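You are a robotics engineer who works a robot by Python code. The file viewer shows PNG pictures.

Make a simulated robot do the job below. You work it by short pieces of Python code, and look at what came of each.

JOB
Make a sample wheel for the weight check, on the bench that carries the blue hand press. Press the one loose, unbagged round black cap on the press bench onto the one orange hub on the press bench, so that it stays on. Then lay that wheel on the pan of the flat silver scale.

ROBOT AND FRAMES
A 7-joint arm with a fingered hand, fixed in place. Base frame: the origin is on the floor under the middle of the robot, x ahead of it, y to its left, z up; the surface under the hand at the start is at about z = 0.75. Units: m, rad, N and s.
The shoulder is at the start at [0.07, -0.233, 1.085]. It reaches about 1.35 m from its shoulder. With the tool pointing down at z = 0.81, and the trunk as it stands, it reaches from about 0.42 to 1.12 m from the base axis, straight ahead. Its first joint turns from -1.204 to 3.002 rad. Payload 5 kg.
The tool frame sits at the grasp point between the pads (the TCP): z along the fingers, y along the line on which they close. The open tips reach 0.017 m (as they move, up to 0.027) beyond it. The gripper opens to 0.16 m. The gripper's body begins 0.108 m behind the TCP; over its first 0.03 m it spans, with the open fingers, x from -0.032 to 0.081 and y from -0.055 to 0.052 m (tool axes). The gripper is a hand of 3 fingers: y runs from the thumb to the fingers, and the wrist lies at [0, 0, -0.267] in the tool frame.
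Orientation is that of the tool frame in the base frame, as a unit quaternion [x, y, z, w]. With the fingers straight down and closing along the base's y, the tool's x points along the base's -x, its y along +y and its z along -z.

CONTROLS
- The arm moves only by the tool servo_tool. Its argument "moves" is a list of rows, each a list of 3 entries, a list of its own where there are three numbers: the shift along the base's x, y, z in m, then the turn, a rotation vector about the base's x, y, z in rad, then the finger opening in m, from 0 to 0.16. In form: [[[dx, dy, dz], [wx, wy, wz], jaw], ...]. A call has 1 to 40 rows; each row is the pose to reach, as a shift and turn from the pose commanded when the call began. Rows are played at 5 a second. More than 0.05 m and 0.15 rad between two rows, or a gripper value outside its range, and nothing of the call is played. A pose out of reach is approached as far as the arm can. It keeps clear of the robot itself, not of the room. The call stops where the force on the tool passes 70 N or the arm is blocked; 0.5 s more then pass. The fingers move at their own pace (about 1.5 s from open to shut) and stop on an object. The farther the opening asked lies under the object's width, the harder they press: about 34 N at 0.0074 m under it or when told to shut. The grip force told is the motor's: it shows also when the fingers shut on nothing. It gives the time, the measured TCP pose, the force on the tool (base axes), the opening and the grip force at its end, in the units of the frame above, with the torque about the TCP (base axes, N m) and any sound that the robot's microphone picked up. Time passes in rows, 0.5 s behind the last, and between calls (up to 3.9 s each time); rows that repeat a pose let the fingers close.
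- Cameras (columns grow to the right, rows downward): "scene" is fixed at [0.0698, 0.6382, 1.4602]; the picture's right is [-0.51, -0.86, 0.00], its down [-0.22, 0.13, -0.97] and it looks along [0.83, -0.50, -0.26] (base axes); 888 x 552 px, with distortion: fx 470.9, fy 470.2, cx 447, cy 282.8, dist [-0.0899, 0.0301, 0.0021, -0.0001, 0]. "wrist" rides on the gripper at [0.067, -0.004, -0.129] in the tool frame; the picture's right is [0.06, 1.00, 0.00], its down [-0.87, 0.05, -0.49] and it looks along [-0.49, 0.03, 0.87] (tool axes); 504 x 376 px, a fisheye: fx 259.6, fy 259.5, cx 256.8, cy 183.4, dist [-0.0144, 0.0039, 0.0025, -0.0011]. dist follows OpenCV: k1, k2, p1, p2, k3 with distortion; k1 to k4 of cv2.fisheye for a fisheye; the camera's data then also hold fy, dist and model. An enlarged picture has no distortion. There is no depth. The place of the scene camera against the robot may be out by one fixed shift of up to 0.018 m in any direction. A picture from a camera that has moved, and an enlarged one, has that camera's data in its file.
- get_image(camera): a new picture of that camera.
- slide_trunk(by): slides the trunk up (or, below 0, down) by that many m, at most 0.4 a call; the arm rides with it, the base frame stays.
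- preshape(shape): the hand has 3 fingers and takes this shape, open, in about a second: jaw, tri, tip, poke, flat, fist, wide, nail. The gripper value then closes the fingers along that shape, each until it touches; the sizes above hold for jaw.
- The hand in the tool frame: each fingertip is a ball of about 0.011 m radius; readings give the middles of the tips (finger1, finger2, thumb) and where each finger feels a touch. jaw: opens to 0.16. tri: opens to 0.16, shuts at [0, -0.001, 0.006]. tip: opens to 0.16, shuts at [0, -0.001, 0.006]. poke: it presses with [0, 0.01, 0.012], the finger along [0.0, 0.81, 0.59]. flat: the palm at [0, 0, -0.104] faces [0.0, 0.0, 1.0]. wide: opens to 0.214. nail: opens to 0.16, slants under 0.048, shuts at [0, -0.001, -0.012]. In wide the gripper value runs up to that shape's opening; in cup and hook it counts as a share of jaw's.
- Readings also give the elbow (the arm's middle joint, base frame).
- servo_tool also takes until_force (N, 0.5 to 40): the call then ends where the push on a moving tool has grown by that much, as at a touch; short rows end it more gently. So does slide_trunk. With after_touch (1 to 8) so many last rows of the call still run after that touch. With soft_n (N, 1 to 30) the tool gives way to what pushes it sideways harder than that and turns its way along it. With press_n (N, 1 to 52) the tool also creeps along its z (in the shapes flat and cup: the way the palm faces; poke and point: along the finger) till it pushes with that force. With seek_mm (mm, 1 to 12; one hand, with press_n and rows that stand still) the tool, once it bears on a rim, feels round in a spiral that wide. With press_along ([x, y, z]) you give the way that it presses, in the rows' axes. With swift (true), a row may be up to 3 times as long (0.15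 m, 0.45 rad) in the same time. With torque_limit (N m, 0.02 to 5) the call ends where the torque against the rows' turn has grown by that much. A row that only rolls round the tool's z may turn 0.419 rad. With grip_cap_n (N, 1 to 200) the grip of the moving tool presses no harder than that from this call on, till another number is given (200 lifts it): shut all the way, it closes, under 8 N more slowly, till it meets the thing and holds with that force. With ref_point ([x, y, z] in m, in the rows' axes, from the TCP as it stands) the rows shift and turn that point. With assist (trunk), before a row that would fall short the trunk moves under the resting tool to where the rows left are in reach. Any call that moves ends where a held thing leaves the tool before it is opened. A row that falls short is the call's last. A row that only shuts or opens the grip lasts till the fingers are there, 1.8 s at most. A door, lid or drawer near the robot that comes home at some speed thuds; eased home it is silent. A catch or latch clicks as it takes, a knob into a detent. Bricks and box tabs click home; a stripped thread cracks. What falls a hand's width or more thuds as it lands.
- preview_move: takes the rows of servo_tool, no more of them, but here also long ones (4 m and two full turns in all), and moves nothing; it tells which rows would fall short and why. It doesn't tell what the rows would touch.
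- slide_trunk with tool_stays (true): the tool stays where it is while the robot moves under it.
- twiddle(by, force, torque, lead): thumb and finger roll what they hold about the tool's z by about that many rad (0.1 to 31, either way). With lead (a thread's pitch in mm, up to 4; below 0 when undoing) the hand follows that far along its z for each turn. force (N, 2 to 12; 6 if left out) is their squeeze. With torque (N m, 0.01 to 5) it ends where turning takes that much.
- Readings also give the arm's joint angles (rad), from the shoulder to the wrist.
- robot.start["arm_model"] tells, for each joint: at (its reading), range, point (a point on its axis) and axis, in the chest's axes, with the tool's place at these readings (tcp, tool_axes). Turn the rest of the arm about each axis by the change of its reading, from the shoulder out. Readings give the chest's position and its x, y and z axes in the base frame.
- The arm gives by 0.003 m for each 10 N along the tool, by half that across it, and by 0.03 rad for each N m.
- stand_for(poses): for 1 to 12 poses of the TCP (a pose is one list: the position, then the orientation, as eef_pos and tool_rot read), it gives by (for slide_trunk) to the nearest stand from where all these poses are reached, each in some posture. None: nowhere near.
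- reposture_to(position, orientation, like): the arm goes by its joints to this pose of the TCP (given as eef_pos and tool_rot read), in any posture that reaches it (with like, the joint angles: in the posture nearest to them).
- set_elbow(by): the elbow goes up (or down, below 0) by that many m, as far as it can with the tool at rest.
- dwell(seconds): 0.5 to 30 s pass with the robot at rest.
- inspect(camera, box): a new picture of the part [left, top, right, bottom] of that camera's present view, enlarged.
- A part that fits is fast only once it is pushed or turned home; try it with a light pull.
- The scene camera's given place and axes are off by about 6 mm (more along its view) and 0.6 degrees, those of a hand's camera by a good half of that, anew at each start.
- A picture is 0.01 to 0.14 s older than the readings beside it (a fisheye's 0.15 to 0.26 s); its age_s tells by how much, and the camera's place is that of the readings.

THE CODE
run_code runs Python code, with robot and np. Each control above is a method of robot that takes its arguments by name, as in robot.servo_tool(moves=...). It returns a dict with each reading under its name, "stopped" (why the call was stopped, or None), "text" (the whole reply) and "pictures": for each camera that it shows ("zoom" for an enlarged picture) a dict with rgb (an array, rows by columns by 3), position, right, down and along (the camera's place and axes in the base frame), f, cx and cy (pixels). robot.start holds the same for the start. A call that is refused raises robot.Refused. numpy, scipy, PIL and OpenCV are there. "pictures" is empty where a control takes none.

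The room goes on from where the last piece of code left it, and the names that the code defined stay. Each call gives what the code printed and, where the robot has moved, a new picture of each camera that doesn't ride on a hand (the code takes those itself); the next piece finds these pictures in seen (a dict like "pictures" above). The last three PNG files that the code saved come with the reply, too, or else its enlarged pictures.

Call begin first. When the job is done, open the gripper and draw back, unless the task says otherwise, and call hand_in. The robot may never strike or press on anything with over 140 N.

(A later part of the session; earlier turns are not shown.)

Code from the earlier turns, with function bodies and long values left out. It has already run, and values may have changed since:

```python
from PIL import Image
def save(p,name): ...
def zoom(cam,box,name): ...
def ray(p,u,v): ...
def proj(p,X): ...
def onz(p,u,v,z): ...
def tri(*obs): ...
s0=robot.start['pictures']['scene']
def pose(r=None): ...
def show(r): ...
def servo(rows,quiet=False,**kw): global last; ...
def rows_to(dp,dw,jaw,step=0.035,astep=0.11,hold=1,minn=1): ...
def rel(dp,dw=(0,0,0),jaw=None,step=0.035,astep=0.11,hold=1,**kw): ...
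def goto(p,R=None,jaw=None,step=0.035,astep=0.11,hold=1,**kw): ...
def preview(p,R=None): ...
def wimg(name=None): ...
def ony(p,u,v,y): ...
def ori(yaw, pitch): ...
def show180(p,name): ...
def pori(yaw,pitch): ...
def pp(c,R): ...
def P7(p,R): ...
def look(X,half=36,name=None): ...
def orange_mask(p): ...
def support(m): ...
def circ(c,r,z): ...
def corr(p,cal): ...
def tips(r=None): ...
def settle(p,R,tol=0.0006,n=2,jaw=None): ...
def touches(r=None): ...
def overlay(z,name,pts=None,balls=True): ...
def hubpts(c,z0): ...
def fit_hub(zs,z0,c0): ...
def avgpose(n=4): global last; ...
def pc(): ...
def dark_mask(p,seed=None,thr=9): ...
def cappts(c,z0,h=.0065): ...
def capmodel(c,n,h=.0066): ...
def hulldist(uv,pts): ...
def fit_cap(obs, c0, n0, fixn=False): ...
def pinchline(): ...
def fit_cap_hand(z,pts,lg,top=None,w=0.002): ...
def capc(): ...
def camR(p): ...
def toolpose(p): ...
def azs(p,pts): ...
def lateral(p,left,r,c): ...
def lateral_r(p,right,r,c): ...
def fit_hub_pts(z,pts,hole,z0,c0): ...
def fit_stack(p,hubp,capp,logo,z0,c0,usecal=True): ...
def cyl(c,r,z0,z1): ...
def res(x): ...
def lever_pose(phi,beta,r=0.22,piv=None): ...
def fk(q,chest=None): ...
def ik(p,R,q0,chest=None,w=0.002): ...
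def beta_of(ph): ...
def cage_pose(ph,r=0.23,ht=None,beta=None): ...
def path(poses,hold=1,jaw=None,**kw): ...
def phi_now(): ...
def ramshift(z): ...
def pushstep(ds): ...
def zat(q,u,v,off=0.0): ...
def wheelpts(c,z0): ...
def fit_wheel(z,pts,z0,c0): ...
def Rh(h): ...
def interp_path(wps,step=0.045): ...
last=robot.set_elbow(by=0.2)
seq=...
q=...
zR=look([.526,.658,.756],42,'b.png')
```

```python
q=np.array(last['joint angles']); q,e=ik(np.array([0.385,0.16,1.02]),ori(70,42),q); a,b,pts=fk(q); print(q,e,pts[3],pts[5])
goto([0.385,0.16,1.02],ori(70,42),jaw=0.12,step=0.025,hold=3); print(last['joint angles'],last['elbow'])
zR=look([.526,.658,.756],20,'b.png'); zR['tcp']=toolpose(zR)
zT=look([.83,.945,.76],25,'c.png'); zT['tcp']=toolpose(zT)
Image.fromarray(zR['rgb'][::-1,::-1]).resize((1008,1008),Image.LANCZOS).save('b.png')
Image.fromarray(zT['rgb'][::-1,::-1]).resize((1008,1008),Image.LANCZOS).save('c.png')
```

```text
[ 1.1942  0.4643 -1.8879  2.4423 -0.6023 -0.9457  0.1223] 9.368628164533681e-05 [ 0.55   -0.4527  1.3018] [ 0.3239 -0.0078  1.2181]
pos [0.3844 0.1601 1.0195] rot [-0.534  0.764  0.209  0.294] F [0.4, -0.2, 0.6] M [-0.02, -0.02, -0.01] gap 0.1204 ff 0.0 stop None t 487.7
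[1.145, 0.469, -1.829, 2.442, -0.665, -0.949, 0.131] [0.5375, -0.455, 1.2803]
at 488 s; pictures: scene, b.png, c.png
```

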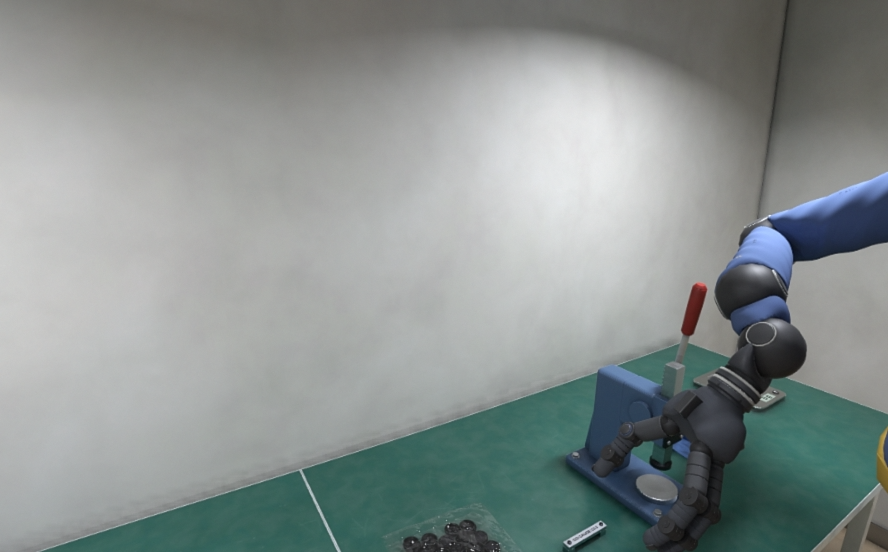

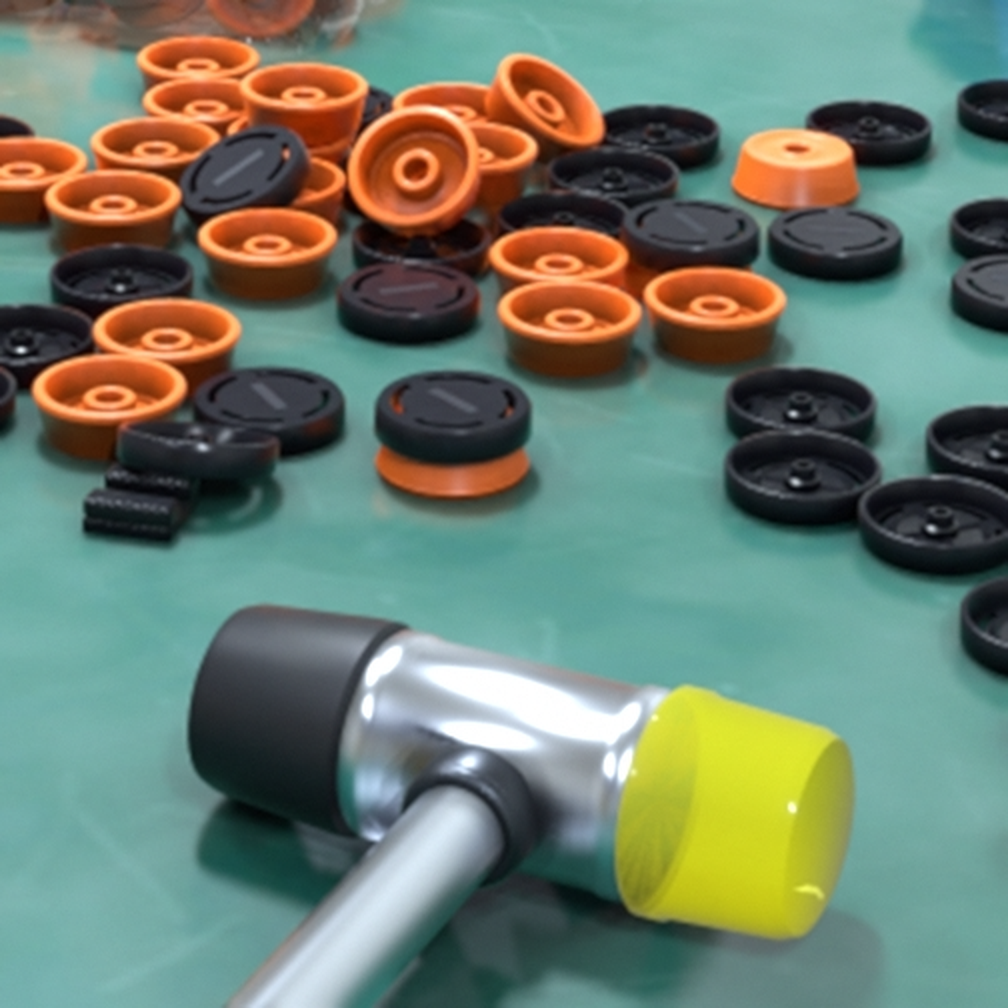

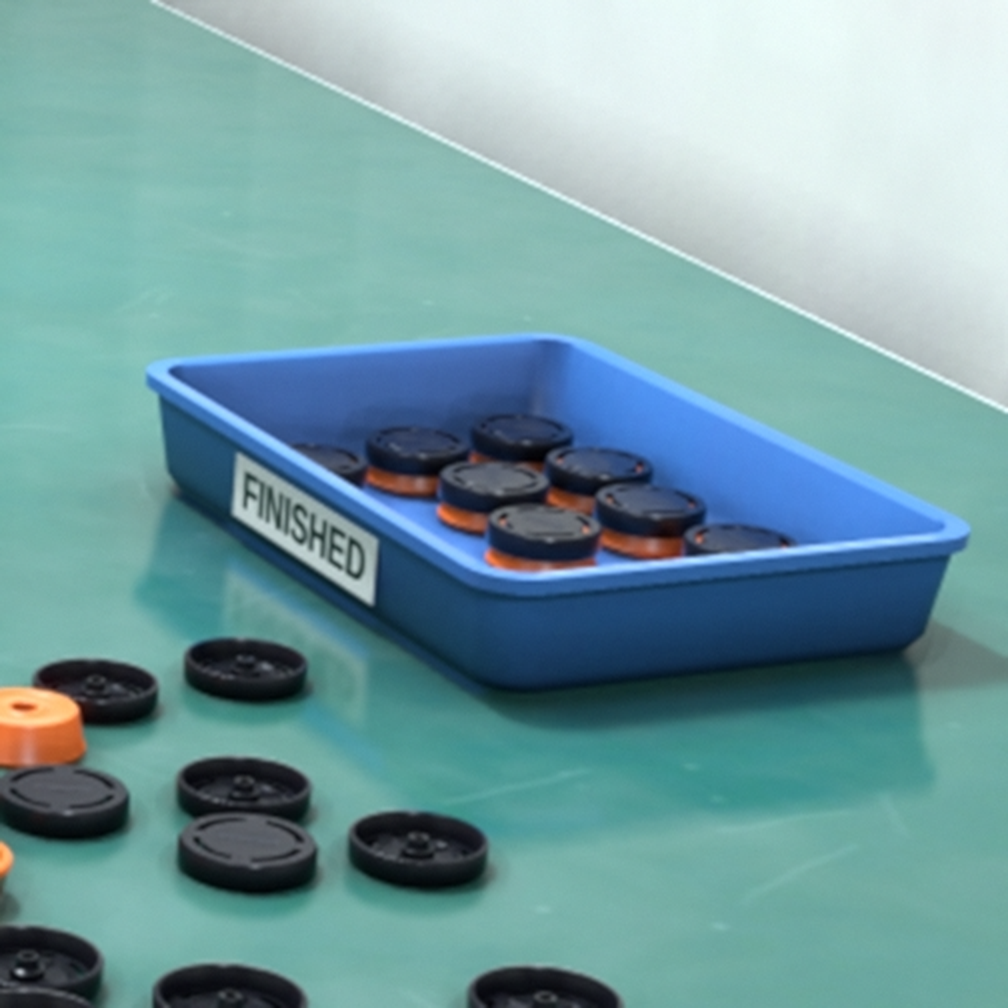

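```python
def avgzoom(X,half,n=5):
    p=wimg(); u,v=proj(p,X)[0]; acc=0
    for i in range(n):
        z=robot.inspect(camera='wrist',box=[u-half,v-half,u+half,v+half])['pictures']['zoom']; acc=acc+z['rgb'].astype(float)
    z['rgb']=(acc/n).round().astype(np.uint8); z['tcp']=toolpose(z); return z
Xt=onz(zT,503-416/2,503-465/2,.76); Xr=onz(zR,503-453/2,503-435/2,.758); print(Xt,Xr)
zT2=avgzoom((Xt+onz(zT,503-560/2,503-500/2,.76))/2,10); zR2=avgzoom(Xr,10)
print(zT2['f'],zR2['f'])
Image.fromarray(zT2['rgb'][::-1,::-1]).resize((1008,1008),Image.BICUBIC).save('a.png')
Image.fromarray(zR2['rgb'][::-1,::-1]).resize((1008,1008),Image.BICUBIC).save('b.png')
```

```text
[0.8245 0.9844 0.76  ] [0.5227 0.6838 0.758 ]
1880.1 1880.1
at 488 s; pictures: a.png, b.png
```

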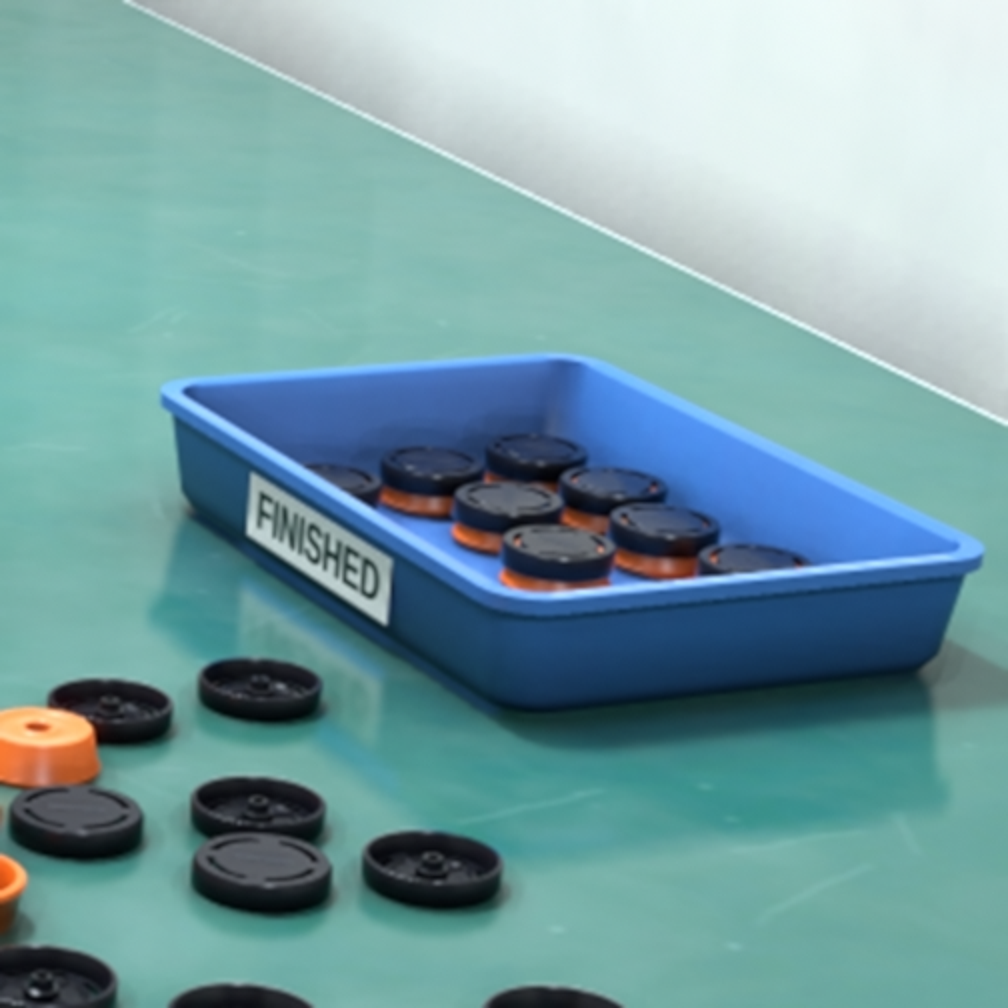

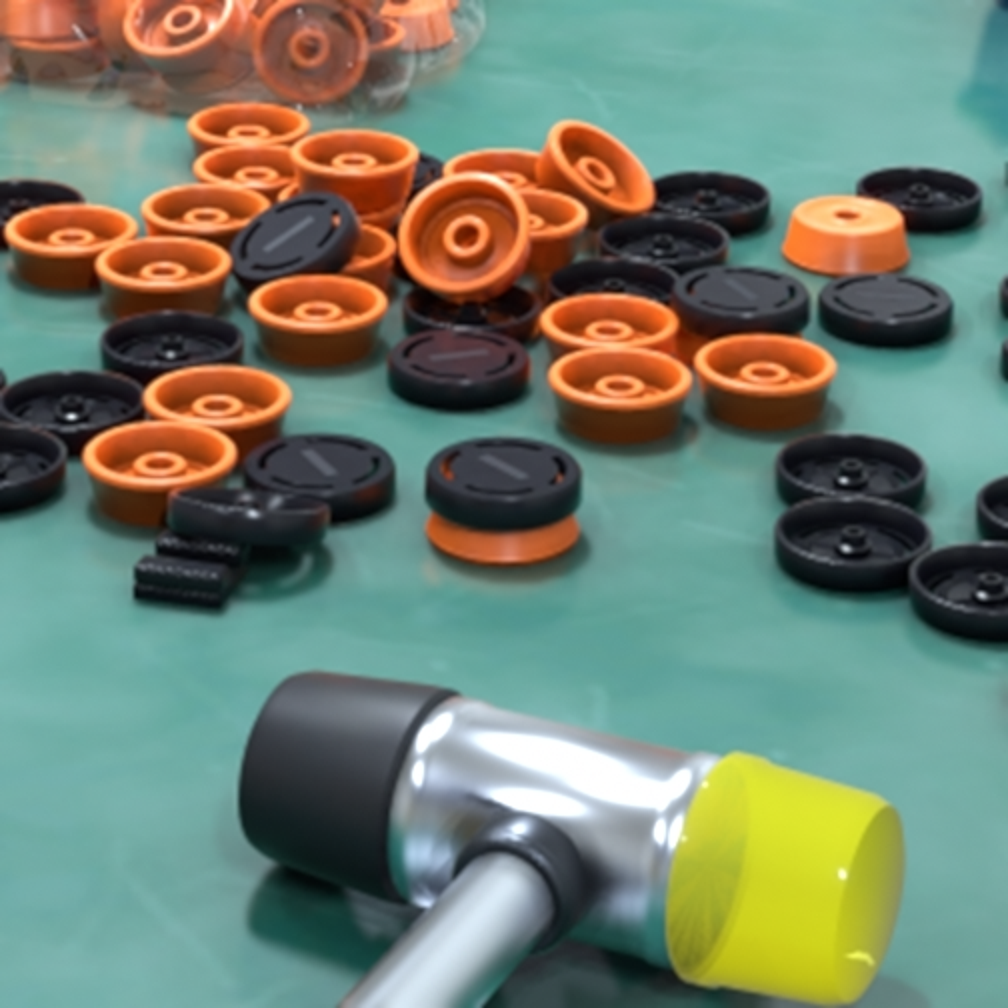

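```python
def band(z,uc,v0,v1,X):
    im=z['rgb'][::-1,::-1].astype(float); u=int(uc/2); pr=im[int(v0/2):int(v1/2),u-3:u+4].mean(1)
    print(np.c_[np.arange(len(pr)),pr].round().astype(int).T)
    s=proj(z,[X,X+[0,0,.001]]); print('px/mm',np.linalg.norm(s[1]-s[0]),'elev',np.degrees(np.arctan2(z['position'][2]-X[2],np.linalg.norm((z['position']-X)[:2]))))
np.set_printoptions(linewidth=220)
band(zT2,425,484,530,onz(zT2,503-425/2,503-505/2,.757))
band(zT2,660,544,588,onz(zT2,503-660/2,503-567/2,.757))
band(zR2,503,516,576,onz(zR2,503-503/2,503-546/2,.755))
```

```text
[[  0   1   2   3   4   5   6   7   8   9  10  11  12  13  14  15  16  17  18  19  20  21  22]
 [ 18  16  14  14  23  48  83 113 131 140 145 150 145 127  96  66  47  51  68  83  91  94  95]
 [ 29  28  26  24  26  38  58  77  86  89  91  93  88  73  54  43  47  71 103 129 142 148 151]
 [ 51  50  49  45  43  49  62  72  77  77  77  76  70  58  47  51  74 119 170 208 229 240 244]]
px/mm 1.6527203167240299 elev 16.5899277545024
[[  0   1   2   3   4   5   6   7   8   9  10  11  12  13  14  15  16  17  18  19  20  21]
 [ 19  19  19  21  23  33  66 106 134 150 161 169 172 170 157 134 110 101 115 145 164 158]
 [ 26  26  25  24  21  23  44  71  89  97 104 107 106  98  83  63  57  79 124 177 209 209]
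 [ 44  44  43  41  37  35  50  70  82  88  92  94  90  80  64  49  56  98 163 227 255 255]]
px/mm 1.723766214952783 elev 17.195684730782563
[[  0   1   2   3   4   5   6   7   8   9  10  11  12  13  14  15  16  17  18  19  20  21  22  23  24  25  26  27  28  29]
 [ 18  16  15  13  12  14  27  55  93 133 165 184 192 197 201 204 205 207 208 209 219 220 184 125  83  68  60  59  64  70]
 [ 29  27  26  24  22  21  26  38  56  76  92 101 105 108 110 113 114 116 117 119 129 132 105  63  42  48  58  67  74  80]
 [ 32  31  29  27  24  22  24  31  42  55  65  69  72  74  76  78  81  84  85  87  96 100  74  36  19  32  47  58  65  70]]
px/mm 2.3474442276721685 elev 25.540487207910548
at 488 s; pictures: none, as the robot has not moved
```

```python
goto([0.385,0.10,0.88],ori(75,50),jaw=0.04,step=0.025,hold=0); print(last['elbow'])
goto([0.385,-0.1,0.89],ori(65,45),step=0.025,hold=0); print(last['elbow'])
goto([0.40,-0.32,0.90],ori(45,40),step=0.025,hold=0); print(last['elbow'])
goto([0.45,-0.57,0.98],ori(0,10),jaw=0.16,hold=4,grip_cap_n=200); print(last['elbow'])
sF=robot.get_image(camera='scene')['pictures']['scene']
Image.fromarray(np.vstack([s0['rgb'][250:,380:],sF['rgb'][250:,380:]])).resize((1016,1208),Image.LANCZOS).save('a.png')
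zoom('scene',[690,350,800,418],'b.png')
look([.715,-.806,.775],30,'c.png');
```

```text
pos [0.3865 0.0993 0.8805] rot [-0.553  0.718  0.254  0.338] F [-0.8, -0.1, -0.1] M [-0.01, -0.02, -0.01] gap 0.0414 ff 2.5 stop None t 489.6
[0.3684, -0.592, 1.1905]
pos [ 0.3851 -0.0973  0.8902] rot [-0.495  0.779  0.21   0.323] F [0.2, -0.8, -0.2] M [-0.01, -0.01, -0.01] gap 0.0412 ff 0.0 stop None t 491.7
[0.2475, -0.7297, 1.3054]
pos [ 0.3994 -0.3217  0.8991] rot [-0.359  0.869  0.13   0.314] F [0.0, -0.8, 0.7] M [0.0, -0.02, 0.02] gap 0.0412 ff 0.1 stop None t 493.8
[0.1076, -0.7897, 1.4445]
pos [ 0.449  -0.5716  0.9805] rot [-0.001  0.996 -0.001  0.086] F [0.1, 0.8, 0.5] M [0.01, 0.02, -0.01] gap 0.1592 ff 0.2 stop None t 496.6
[0.0694, -0.7986, 1.5026]
at 497 s; pictures: scene, a.png, b.png, c.png
```

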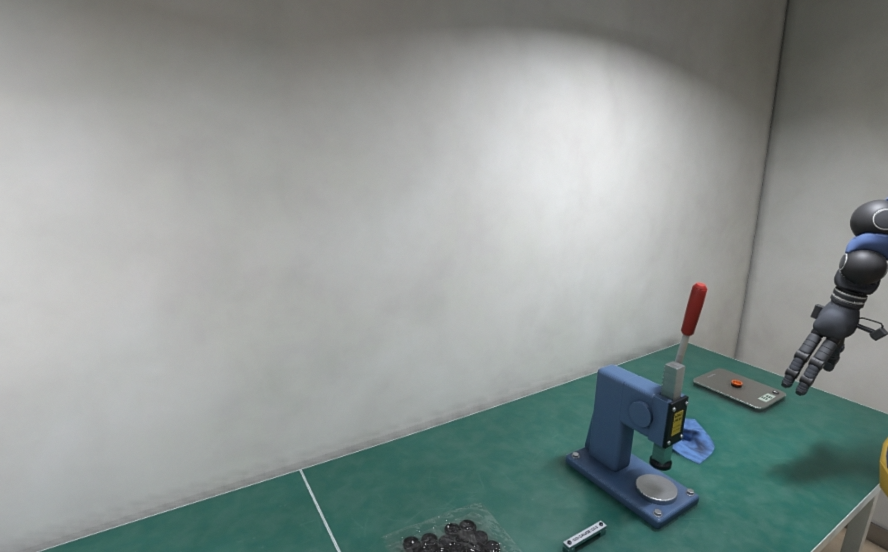

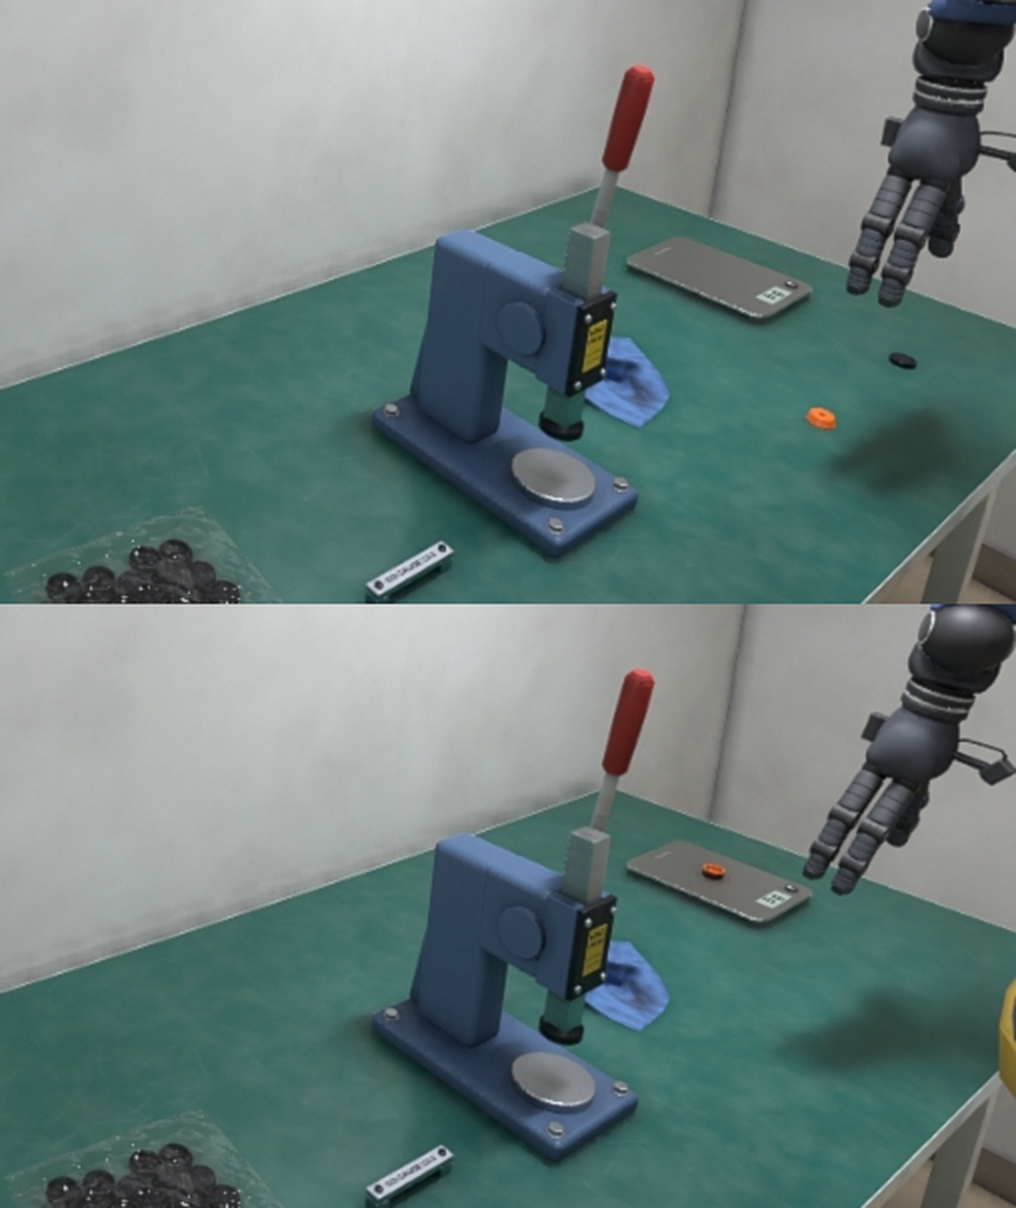

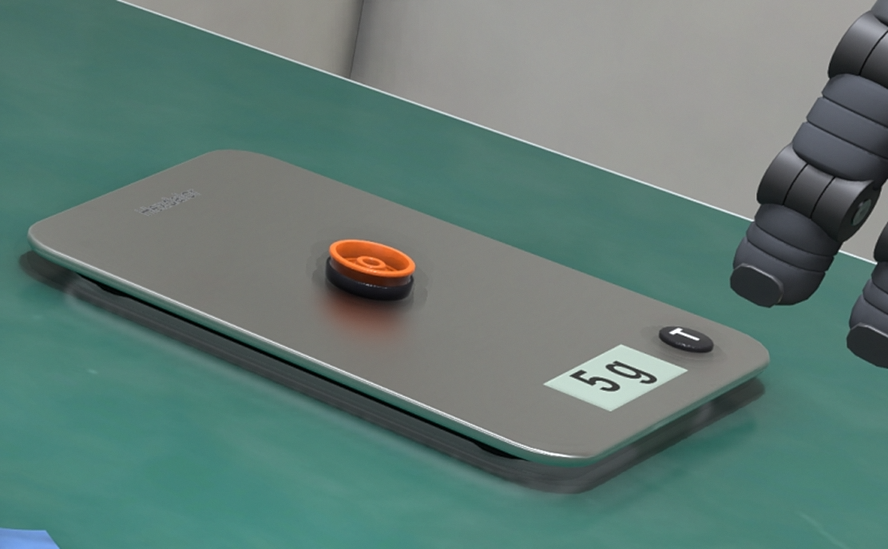

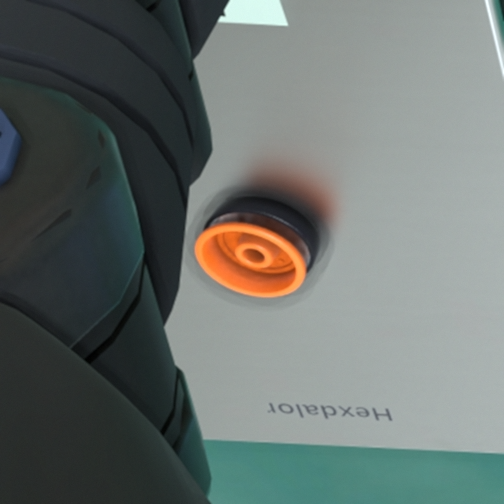

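Request:
hand_in()

```text
Handed in.
```

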